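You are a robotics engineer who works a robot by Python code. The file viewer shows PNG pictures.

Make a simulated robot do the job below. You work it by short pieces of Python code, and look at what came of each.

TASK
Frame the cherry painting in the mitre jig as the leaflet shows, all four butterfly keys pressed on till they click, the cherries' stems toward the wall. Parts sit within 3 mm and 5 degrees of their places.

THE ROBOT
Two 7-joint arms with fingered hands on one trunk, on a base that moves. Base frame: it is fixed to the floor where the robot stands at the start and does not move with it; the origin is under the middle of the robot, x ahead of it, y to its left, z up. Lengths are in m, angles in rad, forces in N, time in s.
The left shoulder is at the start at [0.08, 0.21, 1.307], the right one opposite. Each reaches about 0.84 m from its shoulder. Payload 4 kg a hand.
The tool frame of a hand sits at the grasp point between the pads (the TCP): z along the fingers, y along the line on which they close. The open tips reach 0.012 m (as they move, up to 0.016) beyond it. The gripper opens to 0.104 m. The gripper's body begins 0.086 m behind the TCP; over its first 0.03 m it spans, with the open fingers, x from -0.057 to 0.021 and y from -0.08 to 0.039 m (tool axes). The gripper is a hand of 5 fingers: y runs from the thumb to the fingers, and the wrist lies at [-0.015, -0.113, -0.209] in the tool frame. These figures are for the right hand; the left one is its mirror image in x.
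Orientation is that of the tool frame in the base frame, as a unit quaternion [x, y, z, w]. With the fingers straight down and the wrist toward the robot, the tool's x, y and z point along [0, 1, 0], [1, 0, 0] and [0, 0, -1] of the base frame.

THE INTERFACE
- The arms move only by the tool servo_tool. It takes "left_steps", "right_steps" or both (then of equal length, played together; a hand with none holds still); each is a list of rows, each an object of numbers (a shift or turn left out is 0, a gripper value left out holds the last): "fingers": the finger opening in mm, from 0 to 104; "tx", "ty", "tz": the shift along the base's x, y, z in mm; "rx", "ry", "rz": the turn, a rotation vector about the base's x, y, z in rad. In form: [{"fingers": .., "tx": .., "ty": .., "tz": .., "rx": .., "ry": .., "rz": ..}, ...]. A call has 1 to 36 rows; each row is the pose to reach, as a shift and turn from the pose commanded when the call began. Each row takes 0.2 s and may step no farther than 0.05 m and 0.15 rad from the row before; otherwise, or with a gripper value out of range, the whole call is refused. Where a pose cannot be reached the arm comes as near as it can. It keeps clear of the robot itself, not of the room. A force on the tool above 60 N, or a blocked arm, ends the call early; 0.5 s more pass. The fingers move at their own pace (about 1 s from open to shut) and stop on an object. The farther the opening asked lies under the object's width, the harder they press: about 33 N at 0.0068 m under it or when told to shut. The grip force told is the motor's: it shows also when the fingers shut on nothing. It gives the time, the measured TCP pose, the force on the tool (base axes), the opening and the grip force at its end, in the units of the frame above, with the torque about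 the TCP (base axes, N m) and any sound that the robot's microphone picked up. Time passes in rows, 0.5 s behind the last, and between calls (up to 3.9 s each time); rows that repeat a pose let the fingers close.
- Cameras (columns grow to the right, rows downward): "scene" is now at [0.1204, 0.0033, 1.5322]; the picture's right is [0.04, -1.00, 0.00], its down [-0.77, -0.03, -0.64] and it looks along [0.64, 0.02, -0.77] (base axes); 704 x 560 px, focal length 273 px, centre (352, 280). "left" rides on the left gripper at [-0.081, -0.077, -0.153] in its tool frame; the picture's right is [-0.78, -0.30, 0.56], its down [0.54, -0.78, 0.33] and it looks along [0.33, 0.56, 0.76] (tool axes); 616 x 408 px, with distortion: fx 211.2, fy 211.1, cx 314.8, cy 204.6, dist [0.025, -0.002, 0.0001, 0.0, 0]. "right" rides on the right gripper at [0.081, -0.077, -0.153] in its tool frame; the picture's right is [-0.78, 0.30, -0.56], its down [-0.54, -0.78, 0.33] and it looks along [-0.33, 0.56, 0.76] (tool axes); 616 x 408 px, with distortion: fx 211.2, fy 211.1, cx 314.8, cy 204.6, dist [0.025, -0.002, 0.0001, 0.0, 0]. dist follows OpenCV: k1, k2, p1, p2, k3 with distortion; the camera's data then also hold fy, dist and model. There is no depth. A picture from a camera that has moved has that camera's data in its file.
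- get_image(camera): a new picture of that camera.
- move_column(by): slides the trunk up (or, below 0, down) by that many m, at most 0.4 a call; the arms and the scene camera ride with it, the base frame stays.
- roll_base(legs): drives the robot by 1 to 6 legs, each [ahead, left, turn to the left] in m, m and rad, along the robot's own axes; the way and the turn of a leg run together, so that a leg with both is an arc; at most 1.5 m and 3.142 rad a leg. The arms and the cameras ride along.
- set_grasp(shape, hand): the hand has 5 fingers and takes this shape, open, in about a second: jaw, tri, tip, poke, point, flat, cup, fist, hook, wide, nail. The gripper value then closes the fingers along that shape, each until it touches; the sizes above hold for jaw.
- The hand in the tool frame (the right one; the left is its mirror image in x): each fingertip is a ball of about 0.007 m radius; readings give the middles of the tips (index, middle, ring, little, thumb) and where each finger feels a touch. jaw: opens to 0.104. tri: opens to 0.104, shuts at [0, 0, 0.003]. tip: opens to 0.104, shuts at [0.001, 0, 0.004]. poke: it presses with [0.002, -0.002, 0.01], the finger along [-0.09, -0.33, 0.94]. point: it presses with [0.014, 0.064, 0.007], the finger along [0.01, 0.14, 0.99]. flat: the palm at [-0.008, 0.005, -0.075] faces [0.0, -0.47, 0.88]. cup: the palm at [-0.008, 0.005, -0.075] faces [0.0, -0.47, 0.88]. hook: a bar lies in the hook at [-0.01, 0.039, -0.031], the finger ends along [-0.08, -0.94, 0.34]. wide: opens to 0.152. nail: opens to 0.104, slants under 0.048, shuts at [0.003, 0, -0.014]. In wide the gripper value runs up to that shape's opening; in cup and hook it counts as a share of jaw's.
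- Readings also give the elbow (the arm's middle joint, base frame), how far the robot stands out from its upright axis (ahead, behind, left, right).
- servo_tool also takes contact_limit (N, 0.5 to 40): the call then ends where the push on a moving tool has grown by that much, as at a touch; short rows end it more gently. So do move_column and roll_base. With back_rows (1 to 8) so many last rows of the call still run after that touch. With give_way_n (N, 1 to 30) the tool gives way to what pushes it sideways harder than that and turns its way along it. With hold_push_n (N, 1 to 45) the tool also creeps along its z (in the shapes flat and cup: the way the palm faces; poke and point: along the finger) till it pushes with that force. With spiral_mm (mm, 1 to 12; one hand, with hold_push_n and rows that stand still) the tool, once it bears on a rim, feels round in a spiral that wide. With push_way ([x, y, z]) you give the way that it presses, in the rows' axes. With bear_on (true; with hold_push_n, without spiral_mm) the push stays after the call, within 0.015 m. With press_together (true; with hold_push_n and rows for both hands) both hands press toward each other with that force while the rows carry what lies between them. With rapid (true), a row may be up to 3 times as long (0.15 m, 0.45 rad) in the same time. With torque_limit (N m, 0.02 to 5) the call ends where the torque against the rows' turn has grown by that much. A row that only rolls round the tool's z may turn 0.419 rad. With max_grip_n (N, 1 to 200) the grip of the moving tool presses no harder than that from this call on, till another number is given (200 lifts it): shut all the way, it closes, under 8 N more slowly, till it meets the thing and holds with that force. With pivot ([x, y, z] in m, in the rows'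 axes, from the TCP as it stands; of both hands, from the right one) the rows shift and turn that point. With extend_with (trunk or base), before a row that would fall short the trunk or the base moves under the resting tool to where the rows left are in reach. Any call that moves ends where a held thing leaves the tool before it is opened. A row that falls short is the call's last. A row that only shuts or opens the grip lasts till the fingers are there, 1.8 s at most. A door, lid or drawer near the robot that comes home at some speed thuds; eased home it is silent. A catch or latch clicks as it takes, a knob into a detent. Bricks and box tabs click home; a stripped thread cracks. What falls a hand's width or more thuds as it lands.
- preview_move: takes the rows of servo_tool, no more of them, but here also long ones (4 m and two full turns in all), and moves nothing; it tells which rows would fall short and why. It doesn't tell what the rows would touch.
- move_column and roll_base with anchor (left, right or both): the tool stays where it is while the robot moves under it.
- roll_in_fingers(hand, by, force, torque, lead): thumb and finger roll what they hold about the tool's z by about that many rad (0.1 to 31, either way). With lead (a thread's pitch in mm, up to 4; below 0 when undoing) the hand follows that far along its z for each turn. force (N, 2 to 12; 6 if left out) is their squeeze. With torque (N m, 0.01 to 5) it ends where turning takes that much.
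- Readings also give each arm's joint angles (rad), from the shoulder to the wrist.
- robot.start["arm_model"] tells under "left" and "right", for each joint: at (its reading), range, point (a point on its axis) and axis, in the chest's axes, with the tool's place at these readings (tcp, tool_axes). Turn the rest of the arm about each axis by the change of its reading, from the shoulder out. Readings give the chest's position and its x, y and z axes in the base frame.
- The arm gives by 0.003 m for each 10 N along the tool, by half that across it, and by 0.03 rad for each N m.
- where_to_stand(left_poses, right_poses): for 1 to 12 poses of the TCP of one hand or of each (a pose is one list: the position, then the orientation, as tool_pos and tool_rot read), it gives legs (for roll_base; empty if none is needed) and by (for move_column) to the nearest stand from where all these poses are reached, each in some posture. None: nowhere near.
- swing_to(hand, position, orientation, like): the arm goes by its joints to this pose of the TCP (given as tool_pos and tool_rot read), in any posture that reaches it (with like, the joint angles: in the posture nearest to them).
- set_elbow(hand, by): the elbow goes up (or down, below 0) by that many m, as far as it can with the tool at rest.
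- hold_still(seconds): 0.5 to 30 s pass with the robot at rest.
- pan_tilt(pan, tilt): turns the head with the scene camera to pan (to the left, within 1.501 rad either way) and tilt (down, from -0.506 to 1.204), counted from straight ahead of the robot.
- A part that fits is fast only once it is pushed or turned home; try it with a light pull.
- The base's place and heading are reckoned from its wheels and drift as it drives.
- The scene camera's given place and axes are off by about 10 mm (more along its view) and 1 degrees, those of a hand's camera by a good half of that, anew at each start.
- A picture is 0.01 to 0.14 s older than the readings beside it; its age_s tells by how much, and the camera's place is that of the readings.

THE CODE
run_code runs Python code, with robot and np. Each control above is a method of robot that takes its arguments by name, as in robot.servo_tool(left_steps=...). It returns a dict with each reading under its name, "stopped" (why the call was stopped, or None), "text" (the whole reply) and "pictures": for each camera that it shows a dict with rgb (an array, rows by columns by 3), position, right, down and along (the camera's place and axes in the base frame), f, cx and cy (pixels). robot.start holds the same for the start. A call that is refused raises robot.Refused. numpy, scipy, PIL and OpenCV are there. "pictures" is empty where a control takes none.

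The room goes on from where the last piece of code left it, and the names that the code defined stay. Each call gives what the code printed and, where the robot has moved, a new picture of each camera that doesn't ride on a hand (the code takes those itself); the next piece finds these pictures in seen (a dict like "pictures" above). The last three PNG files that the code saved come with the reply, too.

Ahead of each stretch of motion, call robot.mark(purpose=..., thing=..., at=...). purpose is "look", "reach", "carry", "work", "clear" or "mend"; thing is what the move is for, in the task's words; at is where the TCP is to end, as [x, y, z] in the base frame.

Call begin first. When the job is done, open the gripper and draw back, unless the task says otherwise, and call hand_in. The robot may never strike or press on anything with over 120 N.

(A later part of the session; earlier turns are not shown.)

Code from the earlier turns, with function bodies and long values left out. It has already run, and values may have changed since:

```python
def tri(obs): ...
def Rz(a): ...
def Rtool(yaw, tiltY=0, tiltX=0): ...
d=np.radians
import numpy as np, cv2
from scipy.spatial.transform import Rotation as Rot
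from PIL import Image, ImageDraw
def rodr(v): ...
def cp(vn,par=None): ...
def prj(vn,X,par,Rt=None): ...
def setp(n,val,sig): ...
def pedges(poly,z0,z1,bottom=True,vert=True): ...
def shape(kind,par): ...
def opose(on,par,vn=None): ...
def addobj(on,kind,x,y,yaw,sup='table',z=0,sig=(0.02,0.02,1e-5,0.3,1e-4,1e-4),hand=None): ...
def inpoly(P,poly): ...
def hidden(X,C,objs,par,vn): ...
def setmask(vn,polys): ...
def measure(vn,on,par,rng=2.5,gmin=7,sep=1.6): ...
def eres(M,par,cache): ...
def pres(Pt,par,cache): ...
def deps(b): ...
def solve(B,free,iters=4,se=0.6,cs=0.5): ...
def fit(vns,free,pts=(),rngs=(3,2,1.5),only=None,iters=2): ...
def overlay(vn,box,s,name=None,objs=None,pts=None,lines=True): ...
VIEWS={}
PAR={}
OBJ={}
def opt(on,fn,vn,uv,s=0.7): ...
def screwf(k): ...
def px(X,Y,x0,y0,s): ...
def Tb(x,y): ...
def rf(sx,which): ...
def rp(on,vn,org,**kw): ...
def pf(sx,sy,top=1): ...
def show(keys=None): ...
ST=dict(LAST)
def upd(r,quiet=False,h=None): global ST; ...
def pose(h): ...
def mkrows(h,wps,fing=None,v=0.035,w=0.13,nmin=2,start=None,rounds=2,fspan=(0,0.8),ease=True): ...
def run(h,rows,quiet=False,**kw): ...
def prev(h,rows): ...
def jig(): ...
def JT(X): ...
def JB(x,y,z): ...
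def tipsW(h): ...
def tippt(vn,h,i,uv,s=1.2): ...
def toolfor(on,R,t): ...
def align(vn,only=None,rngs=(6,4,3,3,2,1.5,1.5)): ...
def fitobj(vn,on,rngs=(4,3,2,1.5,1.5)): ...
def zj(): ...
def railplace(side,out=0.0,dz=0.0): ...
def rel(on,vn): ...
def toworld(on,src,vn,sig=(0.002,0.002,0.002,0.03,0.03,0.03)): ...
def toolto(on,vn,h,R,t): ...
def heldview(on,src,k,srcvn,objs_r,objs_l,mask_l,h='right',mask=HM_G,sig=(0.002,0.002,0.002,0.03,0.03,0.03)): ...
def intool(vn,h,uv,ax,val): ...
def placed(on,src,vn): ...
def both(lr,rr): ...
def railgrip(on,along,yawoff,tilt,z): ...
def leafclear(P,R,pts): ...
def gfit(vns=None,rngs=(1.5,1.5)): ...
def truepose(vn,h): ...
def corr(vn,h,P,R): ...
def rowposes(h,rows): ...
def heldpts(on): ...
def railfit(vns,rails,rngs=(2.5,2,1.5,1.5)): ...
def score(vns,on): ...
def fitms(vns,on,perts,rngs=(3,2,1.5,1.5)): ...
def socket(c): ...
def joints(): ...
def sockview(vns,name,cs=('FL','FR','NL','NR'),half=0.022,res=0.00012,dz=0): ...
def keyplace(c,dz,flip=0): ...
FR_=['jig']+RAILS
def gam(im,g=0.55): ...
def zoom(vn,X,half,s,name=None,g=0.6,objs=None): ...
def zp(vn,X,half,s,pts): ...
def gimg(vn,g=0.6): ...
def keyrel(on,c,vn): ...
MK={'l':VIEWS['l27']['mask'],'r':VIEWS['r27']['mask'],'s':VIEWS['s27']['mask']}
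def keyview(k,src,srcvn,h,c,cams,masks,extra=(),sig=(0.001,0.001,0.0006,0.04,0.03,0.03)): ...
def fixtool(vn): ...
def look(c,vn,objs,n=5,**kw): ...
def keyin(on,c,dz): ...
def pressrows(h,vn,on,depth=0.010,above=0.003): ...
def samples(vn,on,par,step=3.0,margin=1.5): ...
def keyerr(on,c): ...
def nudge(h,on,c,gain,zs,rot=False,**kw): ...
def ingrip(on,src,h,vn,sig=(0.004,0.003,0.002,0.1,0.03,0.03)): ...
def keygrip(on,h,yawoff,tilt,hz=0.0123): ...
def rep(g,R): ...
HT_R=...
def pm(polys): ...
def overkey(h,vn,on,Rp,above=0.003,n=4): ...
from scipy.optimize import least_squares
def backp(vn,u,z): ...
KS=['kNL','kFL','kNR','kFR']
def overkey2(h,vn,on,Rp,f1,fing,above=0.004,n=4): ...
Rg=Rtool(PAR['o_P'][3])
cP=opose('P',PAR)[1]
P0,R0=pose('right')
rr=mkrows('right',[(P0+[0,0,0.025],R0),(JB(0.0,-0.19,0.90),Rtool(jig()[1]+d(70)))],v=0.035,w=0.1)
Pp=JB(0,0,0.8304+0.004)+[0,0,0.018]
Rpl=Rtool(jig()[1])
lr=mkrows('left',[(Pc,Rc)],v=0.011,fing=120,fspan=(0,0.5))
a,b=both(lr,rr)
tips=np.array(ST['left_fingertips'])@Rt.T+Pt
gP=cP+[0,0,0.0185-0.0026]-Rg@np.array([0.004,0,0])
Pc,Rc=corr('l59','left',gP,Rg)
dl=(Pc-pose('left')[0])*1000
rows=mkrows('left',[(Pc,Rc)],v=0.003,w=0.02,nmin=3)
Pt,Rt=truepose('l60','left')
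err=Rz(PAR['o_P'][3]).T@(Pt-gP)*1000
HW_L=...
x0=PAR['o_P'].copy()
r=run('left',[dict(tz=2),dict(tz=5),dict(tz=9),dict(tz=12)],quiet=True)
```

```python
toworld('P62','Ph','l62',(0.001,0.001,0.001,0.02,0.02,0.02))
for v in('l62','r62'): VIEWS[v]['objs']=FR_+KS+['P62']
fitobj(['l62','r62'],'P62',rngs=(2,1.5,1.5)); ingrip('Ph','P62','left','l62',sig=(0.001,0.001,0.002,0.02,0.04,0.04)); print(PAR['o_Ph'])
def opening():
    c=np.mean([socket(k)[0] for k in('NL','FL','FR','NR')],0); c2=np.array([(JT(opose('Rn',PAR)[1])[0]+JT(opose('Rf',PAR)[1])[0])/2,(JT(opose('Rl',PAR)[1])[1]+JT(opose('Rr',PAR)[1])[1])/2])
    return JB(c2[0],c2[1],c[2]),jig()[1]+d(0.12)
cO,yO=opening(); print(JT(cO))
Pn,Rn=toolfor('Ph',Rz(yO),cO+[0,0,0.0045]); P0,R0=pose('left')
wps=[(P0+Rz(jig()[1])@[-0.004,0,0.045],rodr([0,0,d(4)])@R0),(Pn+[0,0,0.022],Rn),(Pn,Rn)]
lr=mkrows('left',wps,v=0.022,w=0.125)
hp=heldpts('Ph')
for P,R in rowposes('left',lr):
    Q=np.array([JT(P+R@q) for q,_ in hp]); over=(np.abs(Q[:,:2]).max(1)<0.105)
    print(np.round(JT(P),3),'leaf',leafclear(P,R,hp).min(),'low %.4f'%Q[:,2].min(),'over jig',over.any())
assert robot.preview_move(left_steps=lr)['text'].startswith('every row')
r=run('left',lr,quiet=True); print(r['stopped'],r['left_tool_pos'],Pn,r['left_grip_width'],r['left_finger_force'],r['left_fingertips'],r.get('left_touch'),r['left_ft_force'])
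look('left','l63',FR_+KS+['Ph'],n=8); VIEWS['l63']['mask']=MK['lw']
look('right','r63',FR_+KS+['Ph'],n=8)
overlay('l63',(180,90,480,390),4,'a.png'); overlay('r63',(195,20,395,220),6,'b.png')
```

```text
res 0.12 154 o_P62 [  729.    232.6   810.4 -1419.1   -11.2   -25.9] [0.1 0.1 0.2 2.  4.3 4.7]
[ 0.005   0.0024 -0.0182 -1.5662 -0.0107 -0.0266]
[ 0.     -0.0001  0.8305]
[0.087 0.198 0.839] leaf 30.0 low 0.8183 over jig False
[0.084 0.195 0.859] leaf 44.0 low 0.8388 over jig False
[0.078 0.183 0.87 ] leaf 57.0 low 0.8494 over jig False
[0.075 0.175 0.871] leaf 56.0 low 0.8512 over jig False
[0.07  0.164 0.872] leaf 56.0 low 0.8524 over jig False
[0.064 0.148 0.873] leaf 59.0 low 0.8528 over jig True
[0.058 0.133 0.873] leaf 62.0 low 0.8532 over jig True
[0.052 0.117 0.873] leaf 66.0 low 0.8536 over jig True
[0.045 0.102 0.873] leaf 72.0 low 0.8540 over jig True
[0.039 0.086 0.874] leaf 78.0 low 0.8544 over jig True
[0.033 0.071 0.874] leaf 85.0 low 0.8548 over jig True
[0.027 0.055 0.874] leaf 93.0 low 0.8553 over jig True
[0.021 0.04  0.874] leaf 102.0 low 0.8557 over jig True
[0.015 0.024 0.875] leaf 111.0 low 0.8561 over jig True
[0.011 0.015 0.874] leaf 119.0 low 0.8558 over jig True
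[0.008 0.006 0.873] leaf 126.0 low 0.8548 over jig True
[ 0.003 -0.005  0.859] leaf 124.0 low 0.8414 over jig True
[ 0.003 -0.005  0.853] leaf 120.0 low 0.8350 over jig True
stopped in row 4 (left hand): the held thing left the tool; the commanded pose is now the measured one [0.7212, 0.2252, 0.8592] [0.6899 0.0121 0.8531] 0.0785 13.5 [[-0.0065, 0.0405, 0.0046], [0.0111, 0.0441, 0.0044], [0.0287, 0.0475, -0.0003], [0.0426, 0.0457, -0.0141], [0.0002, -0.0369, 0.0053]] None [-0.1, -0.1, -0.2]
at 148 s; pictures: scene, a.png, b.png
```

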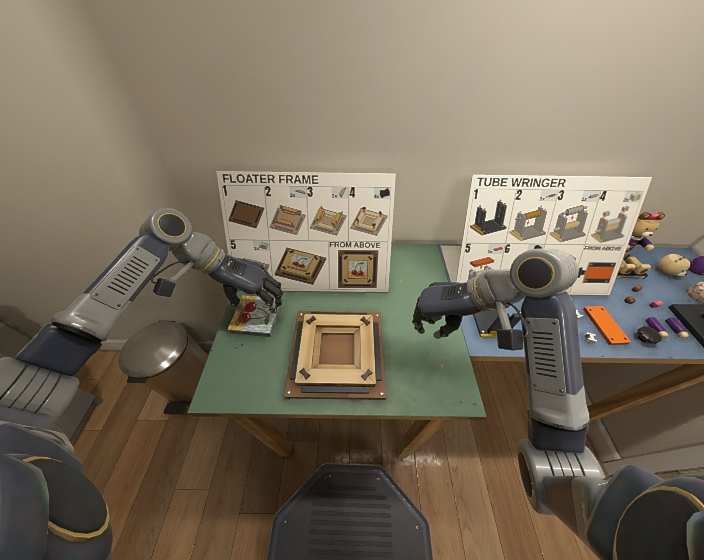

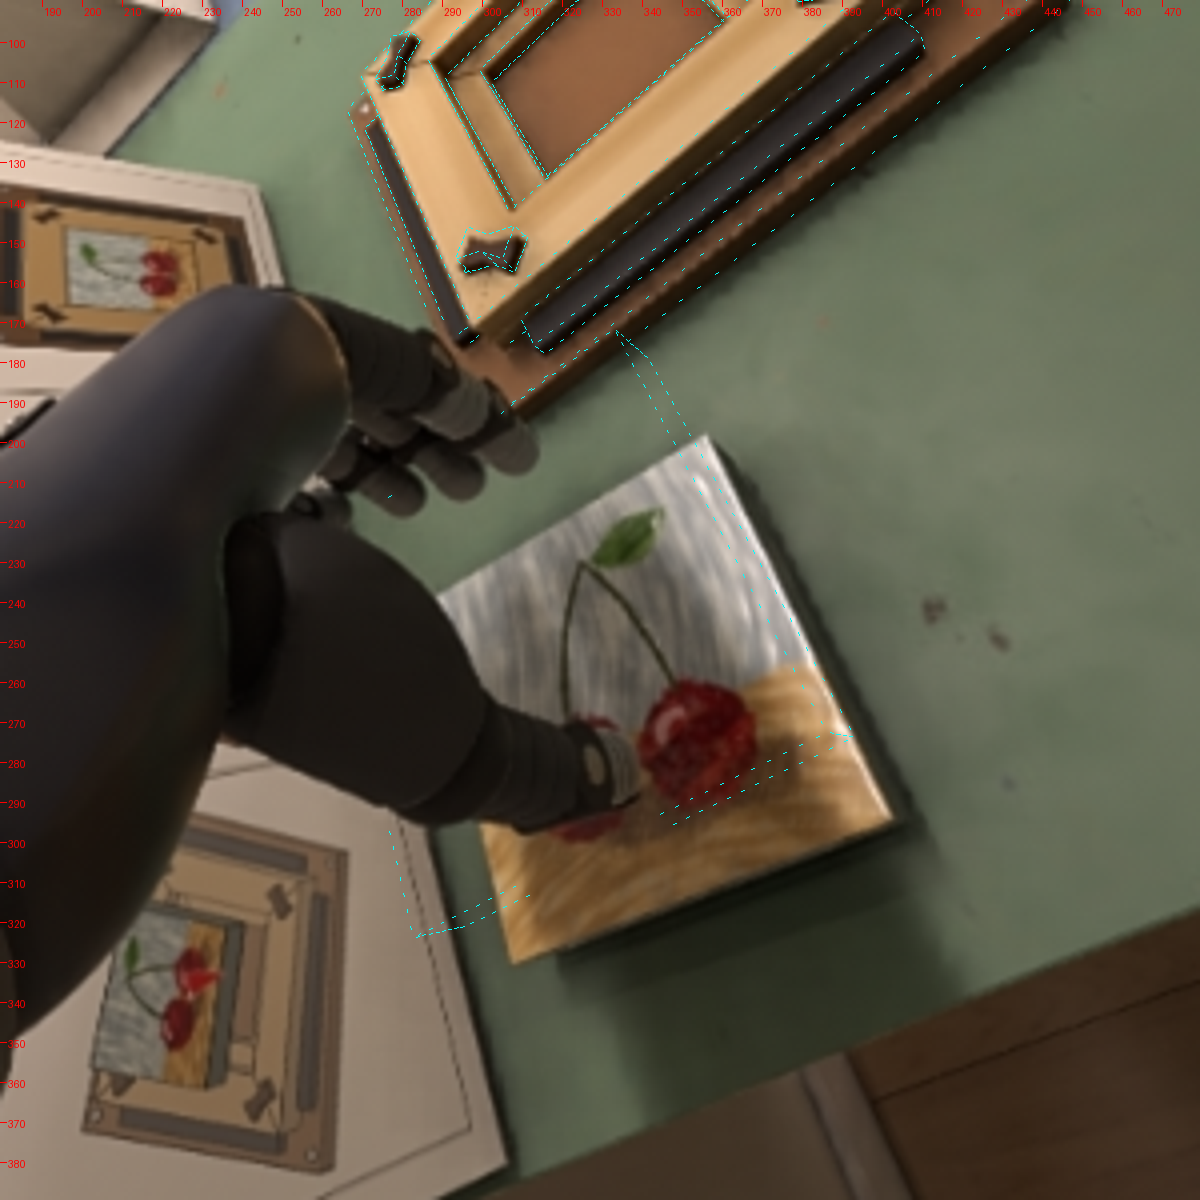

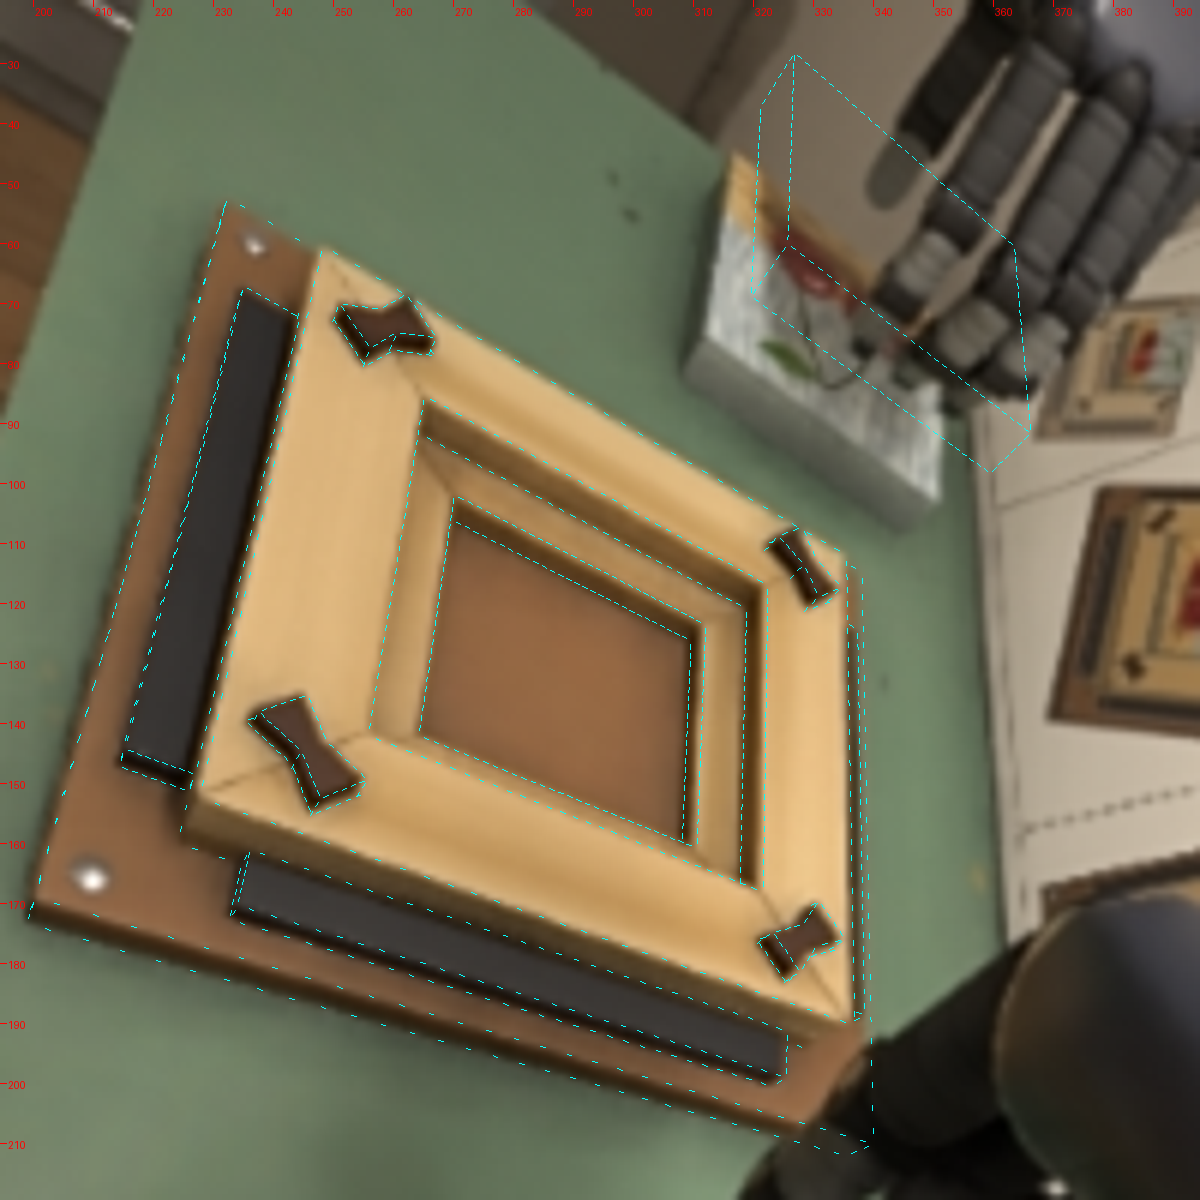

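```python
print([l for l in r['text'].split('\n') if 'heard' in l])
ims=[]
for v in('l59','l61','l62','l63'):
    ims.append(np.array(gam(overlay(v,(280,250,360,330),6,lines=False),0.45)))
Image.fromarray(np.vstack([np.hstack(ims[:2]),np.hstack(ims[2:])])).save('a.png')
VIEWS['l63']['objs']=FR_+KS+['P']; VIEWS['r63']['objs']=FR_+KS+['P']
setmask('l63',[[(150,240),(205,180),(240,159),(284,170),(305,184),(316,200),(312,210),(285,220),(290,238),(301,262),(333,268),(341,280),(338,292),(310,299),(280,297),(237,276),(200,350),(170,408),(0,408),(0,250)]])
setmask('r63',[HT_R,[(336,50),(355,20),(365,0),(415,0),(385,80),(365,87),(345,86),(335,78)]])
align('l63',only=FR_,rngs=(4,3,2,1.5,1.5)); align('r63',only=FR_,rngs=(4,3,2,1.5,1.5)); gimg('l63'); gimg('r63')
def bp(vn,u,z):
    s=least_squares(lambda x: prj(vn,np.array([x[0],x[1],z]),PAR)-np.array(u),[0.73,0.2]); return np.array([*s.x,z])
c1,c2,c3=[bp('l63',u,0.8186) for u in[(356.5,198),(402.5,294),(307.5,330.5)]]; print(np.linalg.norm(c1-c2),np.linalg.norm(c2-c3))
cc=(c1+c3)/2; dv=c1-c2
setp('o_P',[cc[0],cc[1],0,np.arctan2(dv[1],dv[0]),0,0],(0.003,0.003,1e-5,0.05,1e-4,1e-4))
fitobj(['l63','r63'],'P',rngs=(2.5,2,1.5,1.5)); print(JT(opose('P',PAR)[1]),np.degrees(PAR['o_P'][3]-jig()[1]))
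overlay('l63',(260,170,430,340),6,'b.png')
ims=[np.array(gam(overlay(v,(315,20,375,110),8,lines=False),0.5)) for v in('r61','r62','r63')]
Image.fromarray(np.hstack(ims)).save('c.png')
```

```text
[]
l63 res 0.12 [-0.  -0.9  0.5 -1.2  0.6  0.5] 704
r63 res 0.18 [ 0.4 -0.4  0.4  1.2 -1.2 -0.3] 760
0.10113676634120143 0.10137997427298949
res 0.18 214 o_P [  725.8   239.1     0.  -1416.4    -0.      0. ] [0.1 0.1 0.  2.4 0.1 0.1]
[0.0911 0.2069 0.8001] -94.74643334467402
at 148 s; pictures: a.png, b.png, c.png
```

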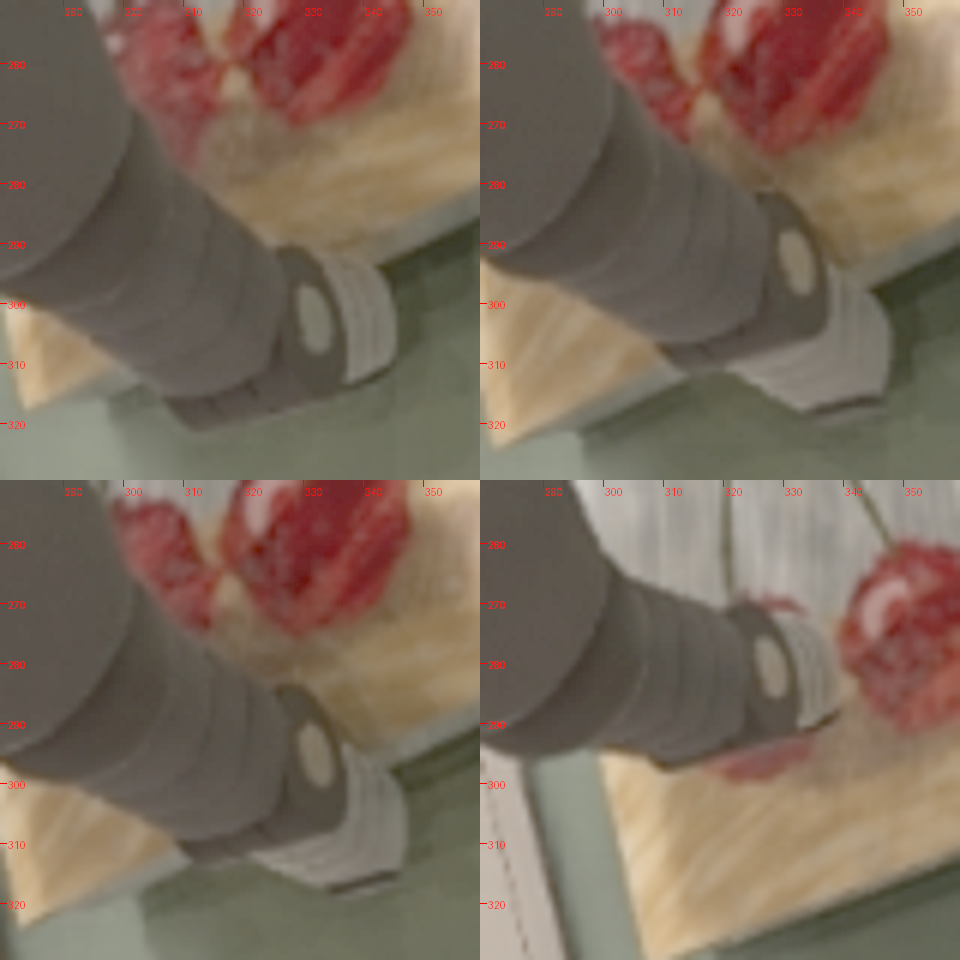

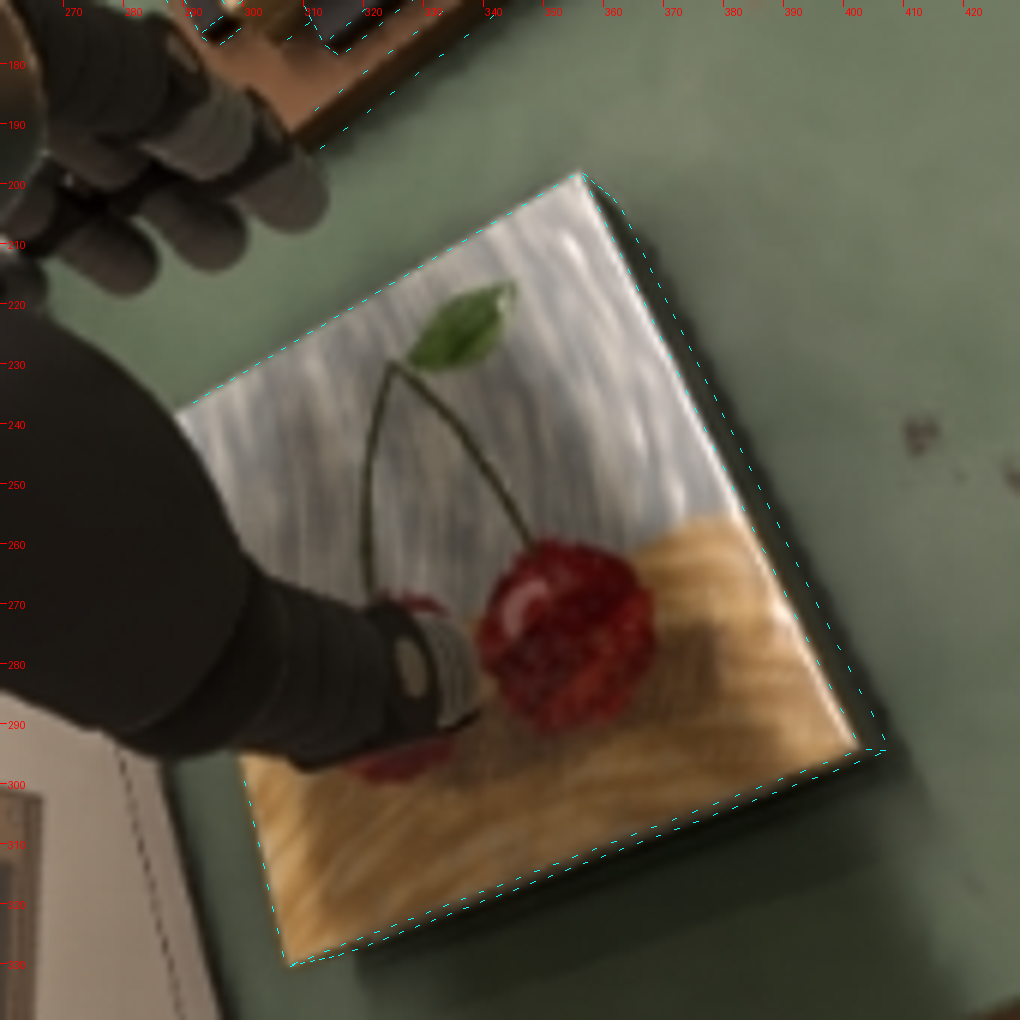

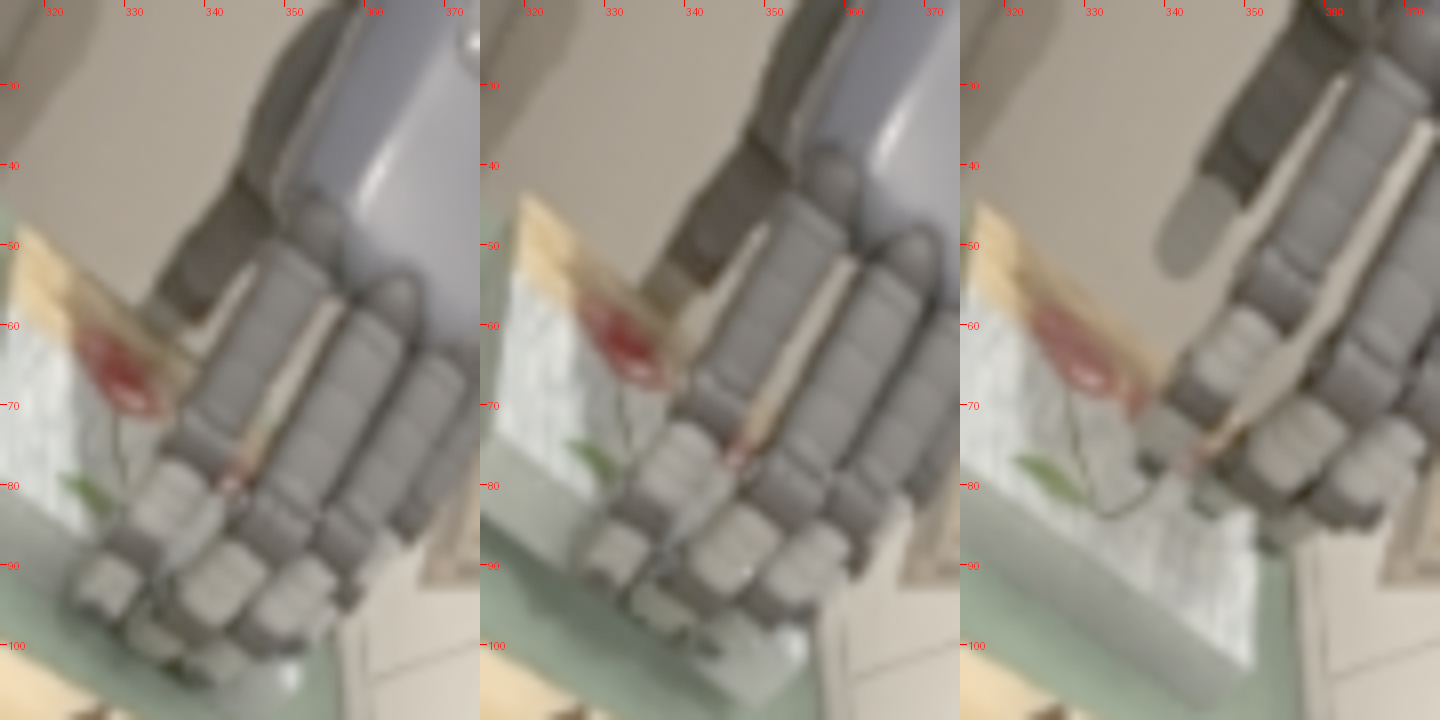

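```python
def intool(vn,u,x):
    Pt,Rt=truepose(vn,'left'); s=least_squares(lambda q: prj(vn,Pt+Rt@np.array([x,q[0],q[1]]),PAR)-np.array(u),[-0.05,-0.02]); return s.x*1000
for x in(-0.008,-0.009,-0.010):
  print(x)
  for vn,u,tip in[('l59',(332,302.5),(-57.8,0.0)),('l61',(333,293.5),(-59.9,2.0)),('l62',(332,295.5),(-59.0,1.7)),('l63',(328.5,281),(-36.9,5.3))]:
    p=intool(vn,u,x); dv=np.array(tip)-p; print(vn,'pin',np.round(p,1),'len %.1f outward slant %.1f'%(np.hypot(*dv),np.degrees(np.arctan2(-dv[0],dv[1]))))
overlay('l60',(250,150,380,340),5,'b.png',lines=False)
ims=[np.array(gam(overlay(v,(255,155,325,225),7,lines=False),0.45)) for v in('l59','l60','l61','l62')]
Image.fromarray(np.vstack([np.hstack(ims[:2]),np.hstack(ims[2:])])).save('a.png')
```

```text
-0.008
l59 pin [-59.2 -19.8] len 19.8 outward slant -4.1
l61 pin [-53.2 -14. ] len 17.3 outward slant 22.7
l62 pin [-54.6 -16.5] len 18.7 outward slant 13.6
l63 pin [-44.1 -14.2] len 20.8 outward slant -20.3
-0.009
l59 pin [-59.5 -21.6] len 21.7 outward slant -4.6
l61 pin [-53.6 -15.9] len 19.0 outward slant 19.3
l62 pin [-55.  -18.4] len 20.5 outward slant 11.3
l63 pin [-44.7 -16.2] len 22.8 outward slant -19.9
-0.01
l59 pin [-59.9 -23.5] len 23.6 outward slant -5.0
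l61 pin [-54.  -17.9] len 20.7 outward slant 16.5
l62 pin [-55.4 -20.3] len 22.3 outward slant 9.4
l63 pin [-45.2 -18.1] len 24.8 outward slant -19.5
at 148 s; pictures: b.png, a.png
```

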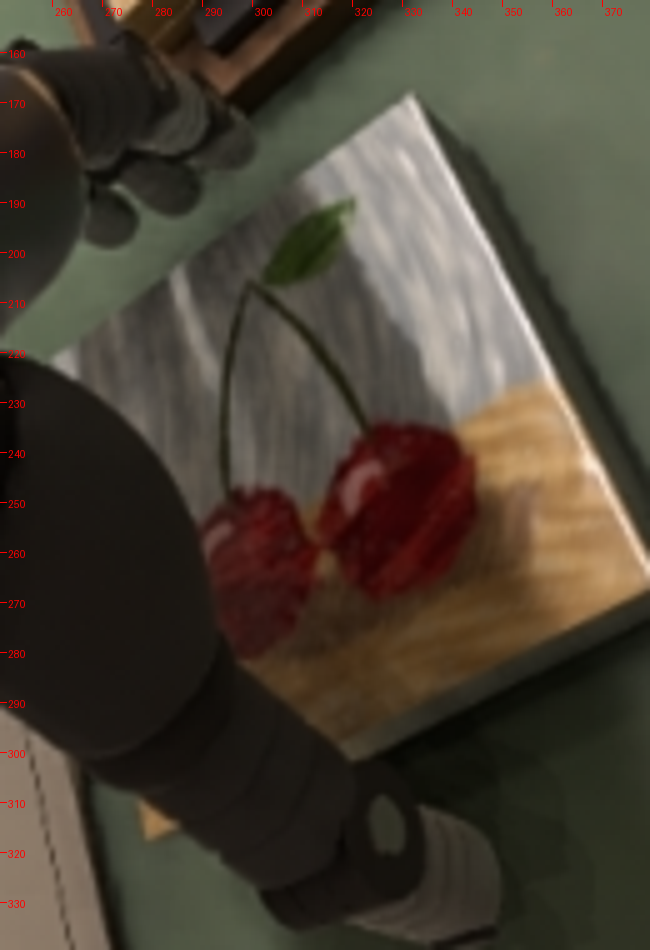

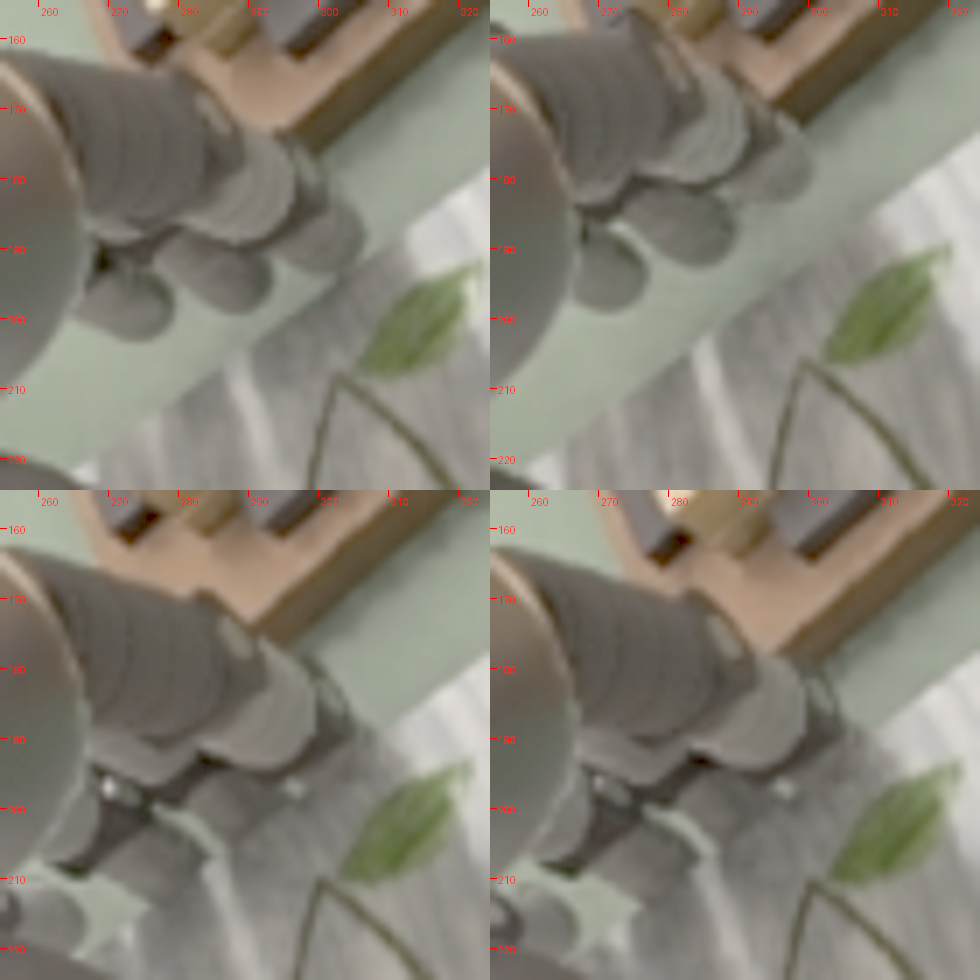

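```python
cP=opose('P',PAR)[1]; Ry_=Rtool(PAR['o_P'][3])
ax=Rz(PAR['o_P'][3])[:,1]
Rg=rodr(-ax*d(0.9))@Ry_
print('thumb/finger z',(Rg@np.array([0,-0.058,0]))[2],(Rg@np.array([0.011,0.057,0.003]))[2])
assert (Rg@np.array([0,-0.058,0]))[2]<0
gP=cP+[0,0,0.0127]-Ry_@np.array([0.004,0,0])
Pc,Rc=corr('l63','left',gP,Rg); P0,R0=pose('left')
robot.mark(purpose='mend',thing='cherry painting',at=[float(x) for x in gP])
rows=mkrows('left',[(Pc+[0,0,0.022],Rc),(Pc+[0,0,0.0005],Rc)],v=0.011,w=0.04)
for q in rows: q['fingers']=128
print(len(rows))
r=run('left',rows,quiet=True); print(r['stopped'],r['left_tool_pos'],Pc,r['left_grip_width'],r['left_fingertips'],r.get('left_touch'),r['left_ft_force'])
HW_O=[(150,240),(205,180),(240,155),(280,154),(301,175),(300,186),(275,202),(262,205),(250,220),(280,230),(296,278),(322,298),(350,315),(352,345),(300,340),(268,298),(237,276),(200,350),(170,408),(0,408),(0,250)]
look('left','l64',FR_+KS+['P'],n=8); setmask('l64',[HW_O]); align('l64',only=FR_+['P'],rngs=(4,3,2,1.5,1.5))
Pt,Rt=truepose('l64','left'); err=Rz(PAR['o_P'][3]).T@(Pt-gP)*1000; print('err',err,np.degrees(Rot.from_matrix(Rg.T@Rt).as_rotvec()))
overlay('l64',(240,150,420,350),5,'a.png')
```

```text
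thumb/finger z -0.0009110244040855994 -0.002104312810671203
6
None [0.7218, 0.2402, 0.811] [0.7225 0.2394 0.8122] 0.1281 [[-0.0054, 0.0705, -0.0044], [0.0118, 0.0711, -0.0036], [0.0279, 0.0725, -0.0066], [0.0432, 0.0664, -0.0248], [0.0001, -0.0709, -0.0057]] None [0.2, 0.3, -0.4]
l64 res 0.13 [ 0.2 -0.3  1.1 -0.4  0.9  1.5] 750
err [-1.4369 -0.8291 -0.6038] [ 0.1882  0.0949 -0.1672]
at 149 s; pictures: scene, a.png
```

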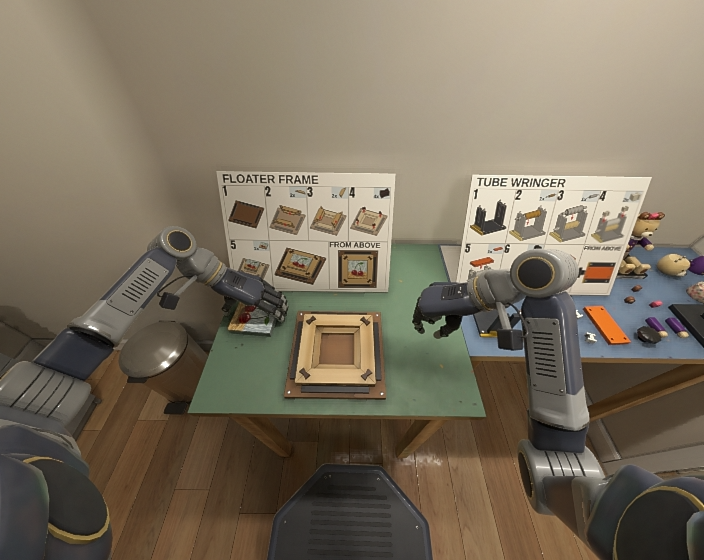

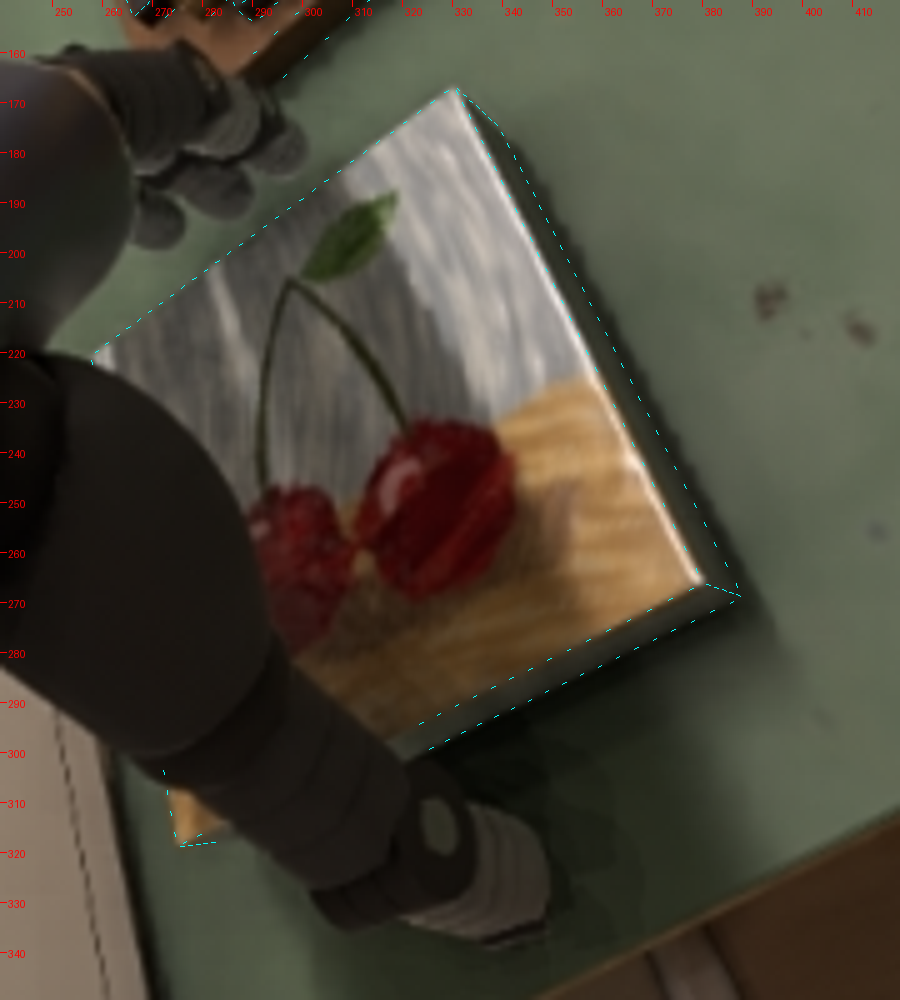

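```python
r=run('left',[dict(fingers=85)],quiet=True,max_grip_n=8); print(r['stopped'],r['left_tool_pos'],r['left_grip_width'],r['left_finger_force'],r['left_fingertips'],r.get('left_touch'),r['left_ft_force'])
look('left','l65',FR_+KS+['P'],n=8); VIEWS['l65']['mask']=MK['lw']; align('l65',only=FR_,rngs=(4,3,2,1.5,1.5)); gimg('l65')
look('right','r65',FR_+KS+['P'],n=8); VIEWS['r65']['mask']=VIEWS['r59']['mask']; align('r65',only=FR_,rngs=(4,3,2,1.5,1.5)); gimg('r65')
x0=PAR['o_P'].copy(); x0[2]=0.8001
OBJ['P65']=dict(kind='paint',on=None,hand=None); setp('o_P65',x0,(0.002,0.002,0.001,0.03,0.02,0.02))
for v in('l65','r65'): VIEWS[v]['objs']=FR_+KS+['P65']
fitobj(['l65','r65'],'P65',rngs=(4,3,2,1.5,1.5))
ingrip('Ph','P65','left','l65',sig=(0.001,0.001,0.002,0.02,0.04,0.04)); print(PAR['o_Ph'])
Pt,Rt=truepose('l65','left'); tips=np.array(ST['left_fingertips'])@Rt.T+Pt
print(np.round((tips-opose('P65',PAR)[1])@Rz(PAR['o_P65'][3])*1000,1))
gam(overlay('l65',(240,150,420,330),6),0.6).save('a.png')
```

```text
None [0.7221, 0.2392, 0.813] 0.1033 8.1 [[-0.0059, 0.0576, 0.003], [0.0097, 0.0559, 0.0043], [0.029, 0.0557, 0.0001], [0.0433, 0.0519, -0.0167], [-0.0005, -0.0589, 0.0016]] [[-0.0071, 0.051, -0.0066], [0.011, 0.0505, 0.0039], [0.0279, 0.0503, 0.0002], None, [-0.0007, -0.051, -0.0079]] [-0.5, 0.5, 1.5]
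l65 res 0.14 [-0.6  0.7 -0.2  1.3  1.6  0.4] 632
r65 res 0.19 [-0.2 -0.5 -0.2 -0.5  1.   0.3] 761
res 0.18 156 o_P65 [  725.8   240.    799.8 -1409.7     2.5    -2.1] [0.2 0.1 0.2 2.  4.6 4.3]
[ 0.0046  0.0003 -0.0135 -1.5666  0.0015  0.0091]
[[ 57.7 -10.8  11.1]
 [ 56.1   4.8   9.8]
 [ 55.9  24.1  14.1]
 [ 52.   38.4  30.8]
 [-58.8  -4.9  11.3]]
at 151 s; pictures: scene, a.png
```

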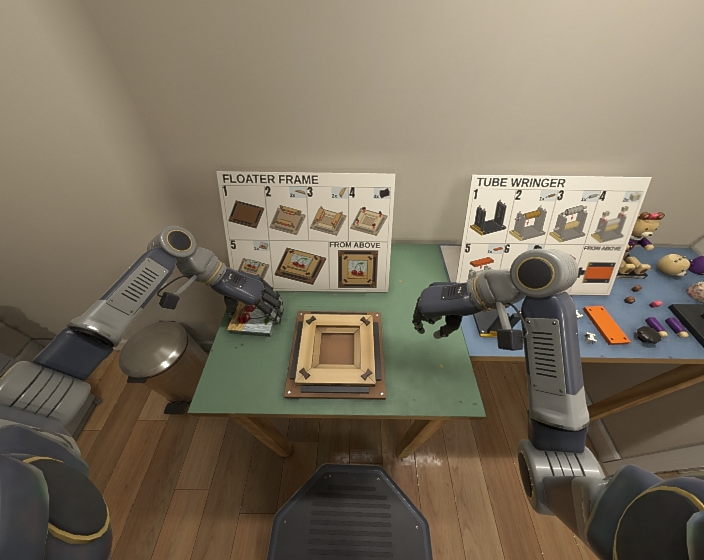

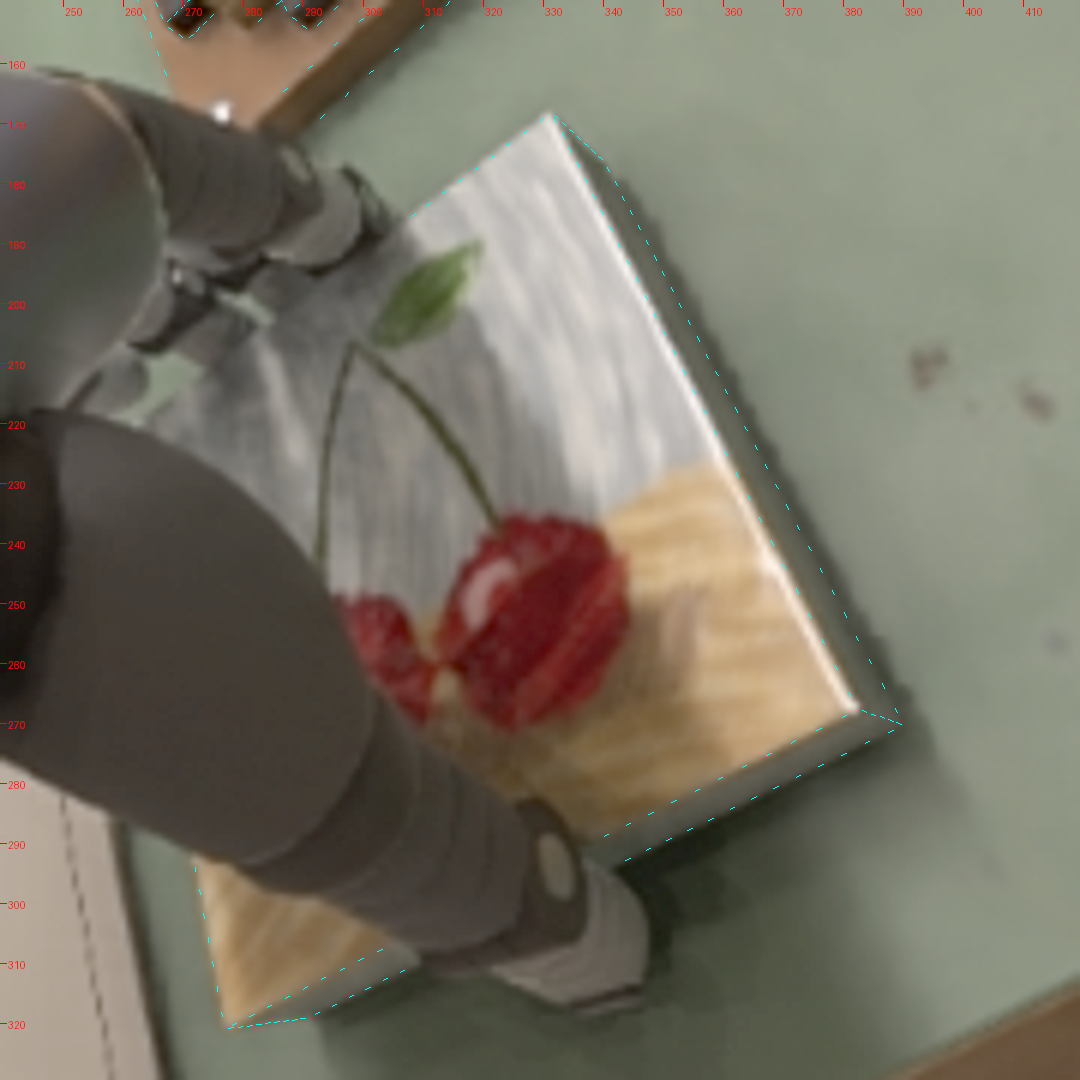

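```python
robot.mark(purpose='carry',thing='cherry painting',at=[float(x) for x in JB(0,0,0.841)])
t0=r['time_s']
r=run('left',[dict(tz=2),dict(tz=5),dict(tz=9),dict(tz=12)],quiet=True); print(r['time_s']-t0,r['stopped'],r['left_tool_pos'],r['left_grip_width'],r['left_finger_force'],r['left_fingertips'],r.get('left_touch'),r['left_ft_force'])
look('left','l66',FR_+KS+['Ph'],n=5); VIEWS['l66']['mask']=MK['lw']
look('right','r66',FR_+KS+['Ph'],n=5); VIEWS['r66']['mask']=VIEWS['r59']['mask']
for v in('l66','r66'): align(v,only=FR_,rngs=(4,3,2,1.5,1.5)); gimg(v)
toworld('P66','Ph','l66',(0.001,0.001,0.002,0.02,0.03,0.03))
for v in('l66','r66'): VIEWS[v]['objs']=FR_+KS+['P66']
fitobj(['l66','r66'],'P66',rngs=(3,2,1.5,1.5)); old=PAR['o_Ph'].copy(); ingrip('Ph','P66','left','l66',sig=(0.001,0.001,0.002,0.02,0.04,0.04)); print(old,PAR['o_Ph'])
gam(overlay('l66',(240,150,420,330),6),0.6).save('a.png')
```

```text
1.1000000000000227 None [0.7224, 0.2403, 0.8264] 0.0977 7.8 [[-0.0059, 0.0576, 0.003], [0.0097, 0.0559, 0.0043], [0.029, 0.0557, 0.0001], [0.0431, 0.0509, -0.0156], [0.0, -0.058, 0.002]] [[-0.0067, 0.0505, -0.0048], [0.011, 0.051, 0.0034], [0.0275, 0.0513, 0.0001], None, [-0.0015, -0.0509, -0.0073]] [-0.3, -0.3, -0.8]
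l66 res 0.14 [-0.8 -0.6  0.5 -0.2  1.2 -0.3] 654
r66 res 0.19 [-0.3 -0.5 -0.2 -0.6  1.1  0.3] 761
res 0.12 153 o_P66 [  727.    241.2   812.  -1414.2    24.8     0.5] [0.1 0.1 0.2 2.  4.4 4.3]
[ 0.0046  0.0003 -0.0135 -1.5666  0.0015  0.0091] [ 0.005   0.0005 -0.0139 -1.5704  0.0253  0.0143]
at 152 s; pictures: scene, a.png
```

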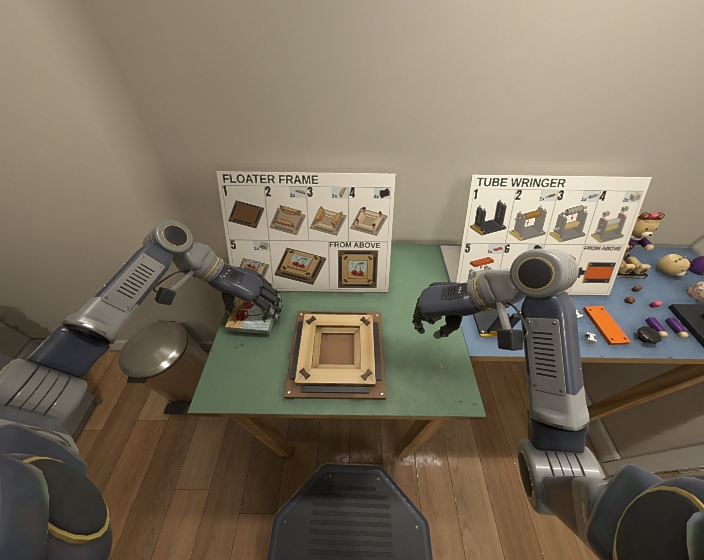

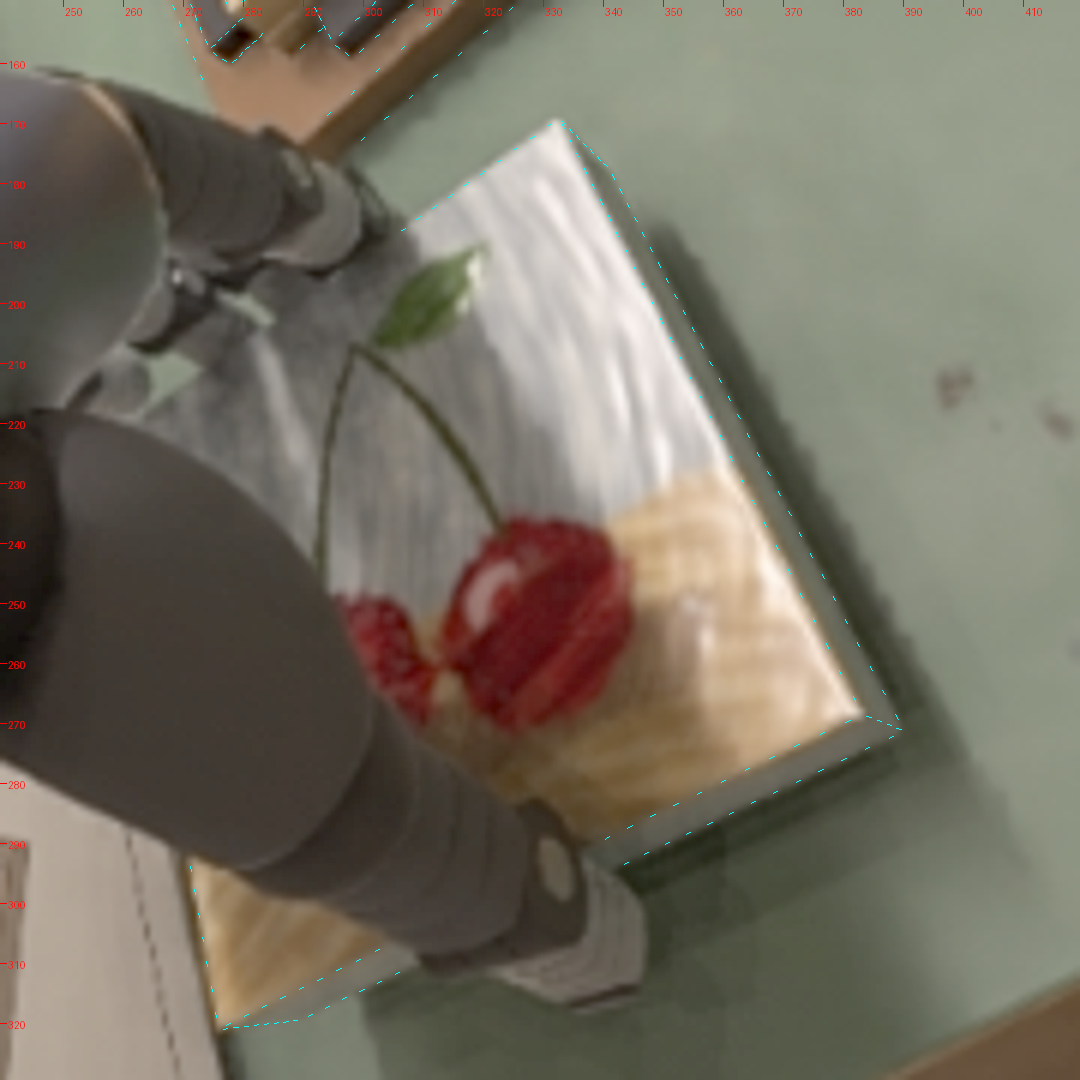

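```python
Pn,Rn=toolfor('Ph',Rz(yO),cO+[0,0,0.0055]); P0,R0=pose('left')
wps=[(P0+Rz(jig()[1])@[-0.010,-0.012,0.036],rodr([0,0,d(14)])@R0),(Pn+[0,0,0.014],Rn),(Pn,Rn)]
lr=mkrows('left',wps,v=0.022,w=0.135)
hp=heldpts('Ph'); okk=True
for P,R in rowposes('left',lr):
    Q=np.array([JT(P+R@q) for q,_ in hp]); over=(np.abs(Q[:,:2]).max(1)<0.105)
    print(np.round(JT(P),3),'leaf',leafclear(P,R,hp).min(),'low %.4f'%Q[:,2].min(),'over jig',over.any())
assert robot.preview_move(left_steps=lr)['text'].startswith('every row')
r=run('left',lr,quiet=True); print(r['stopped'],r['left_tool_pos'],Pn,r['left_grip_width'],r['left_finger_force'],r['left_fingertips'],r.get('left_touch'),r['left_ft_force'])
look('left','l67',FR_+KS+['Ph'],n=5); VIEWS['l67']['mask']=MK['lw']
look('right','r67',FR_+KS+['Ph'],n=5)
overlay('l67',(180,90,480,390),4,'a.png'); overlay('r67',(195,20,395,220),6,'b.png')
```

```text
[0.085 0.205 0.837] leaf 37.0 low 0.8219 over jig False
[0.079 0.195 0.855] leaf 47.0 low 0.8394 over jig False
[0.072 0.18  0.861] leaf 52.0 low 0.8455 over jig False
[0.068 0.17  0.862] leaf 53.0 low 0.8473 over jig False
[0.061 0.152 0.863] leaf 57.0 low 0.8476 over jig True
[0.053 0.133 0.863] leaf 61.0 low 0.8478 over jig True
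[0.046 0.113 0.863] leaf 67.0 low 0.8481 over jig True
[0.039 0.094 0.863] leaf 74.0 low 0.8483 over jig True
[0.031 0.075 0.863] leaf 82.0 low 0.8486 over jig True
[0.024 0.056 0.864] leaf 92.0 low 0.8489 over jig True
[0.017 0.037 0.864] leaf 102.0 low 0.8493 over jig True
[0.01  0.021 0.864] leaf 112.0 low 0.8494 over jig True
[0.006 0.011 0.863] leaf 121.0 low 0.8490 over jig True
[ 0.    -0.005  0.857] leaf 124.0 low 0.8425 over jig True
[ 0.    -0.005  0.85 ] leaf 121.0 low 0.8360 over jig True
None [0.6886, 0.0094, 0.8494] [0.6873 0.0121 0.85  ] 0.0963 8.0 [[-0.0059, 0.0571, 0.0027], [0.0097, 0.0559, 0.0043], [0.028, 0.0548, -0.0003], [0.0431, 0.0509, -0.0156], [0.0, -0.059, 0.0022]] [[-0.0068, 0.0507, -0.0029], [0.0112, 0.0503, 0.0037], [0.0275, 0.0495, 0.0003], None, [0.0, -0.0519, -0.0048]] [-0.5, -0.4, -0.6]
at 155 s; pictures: scene, a.png, b.png
```

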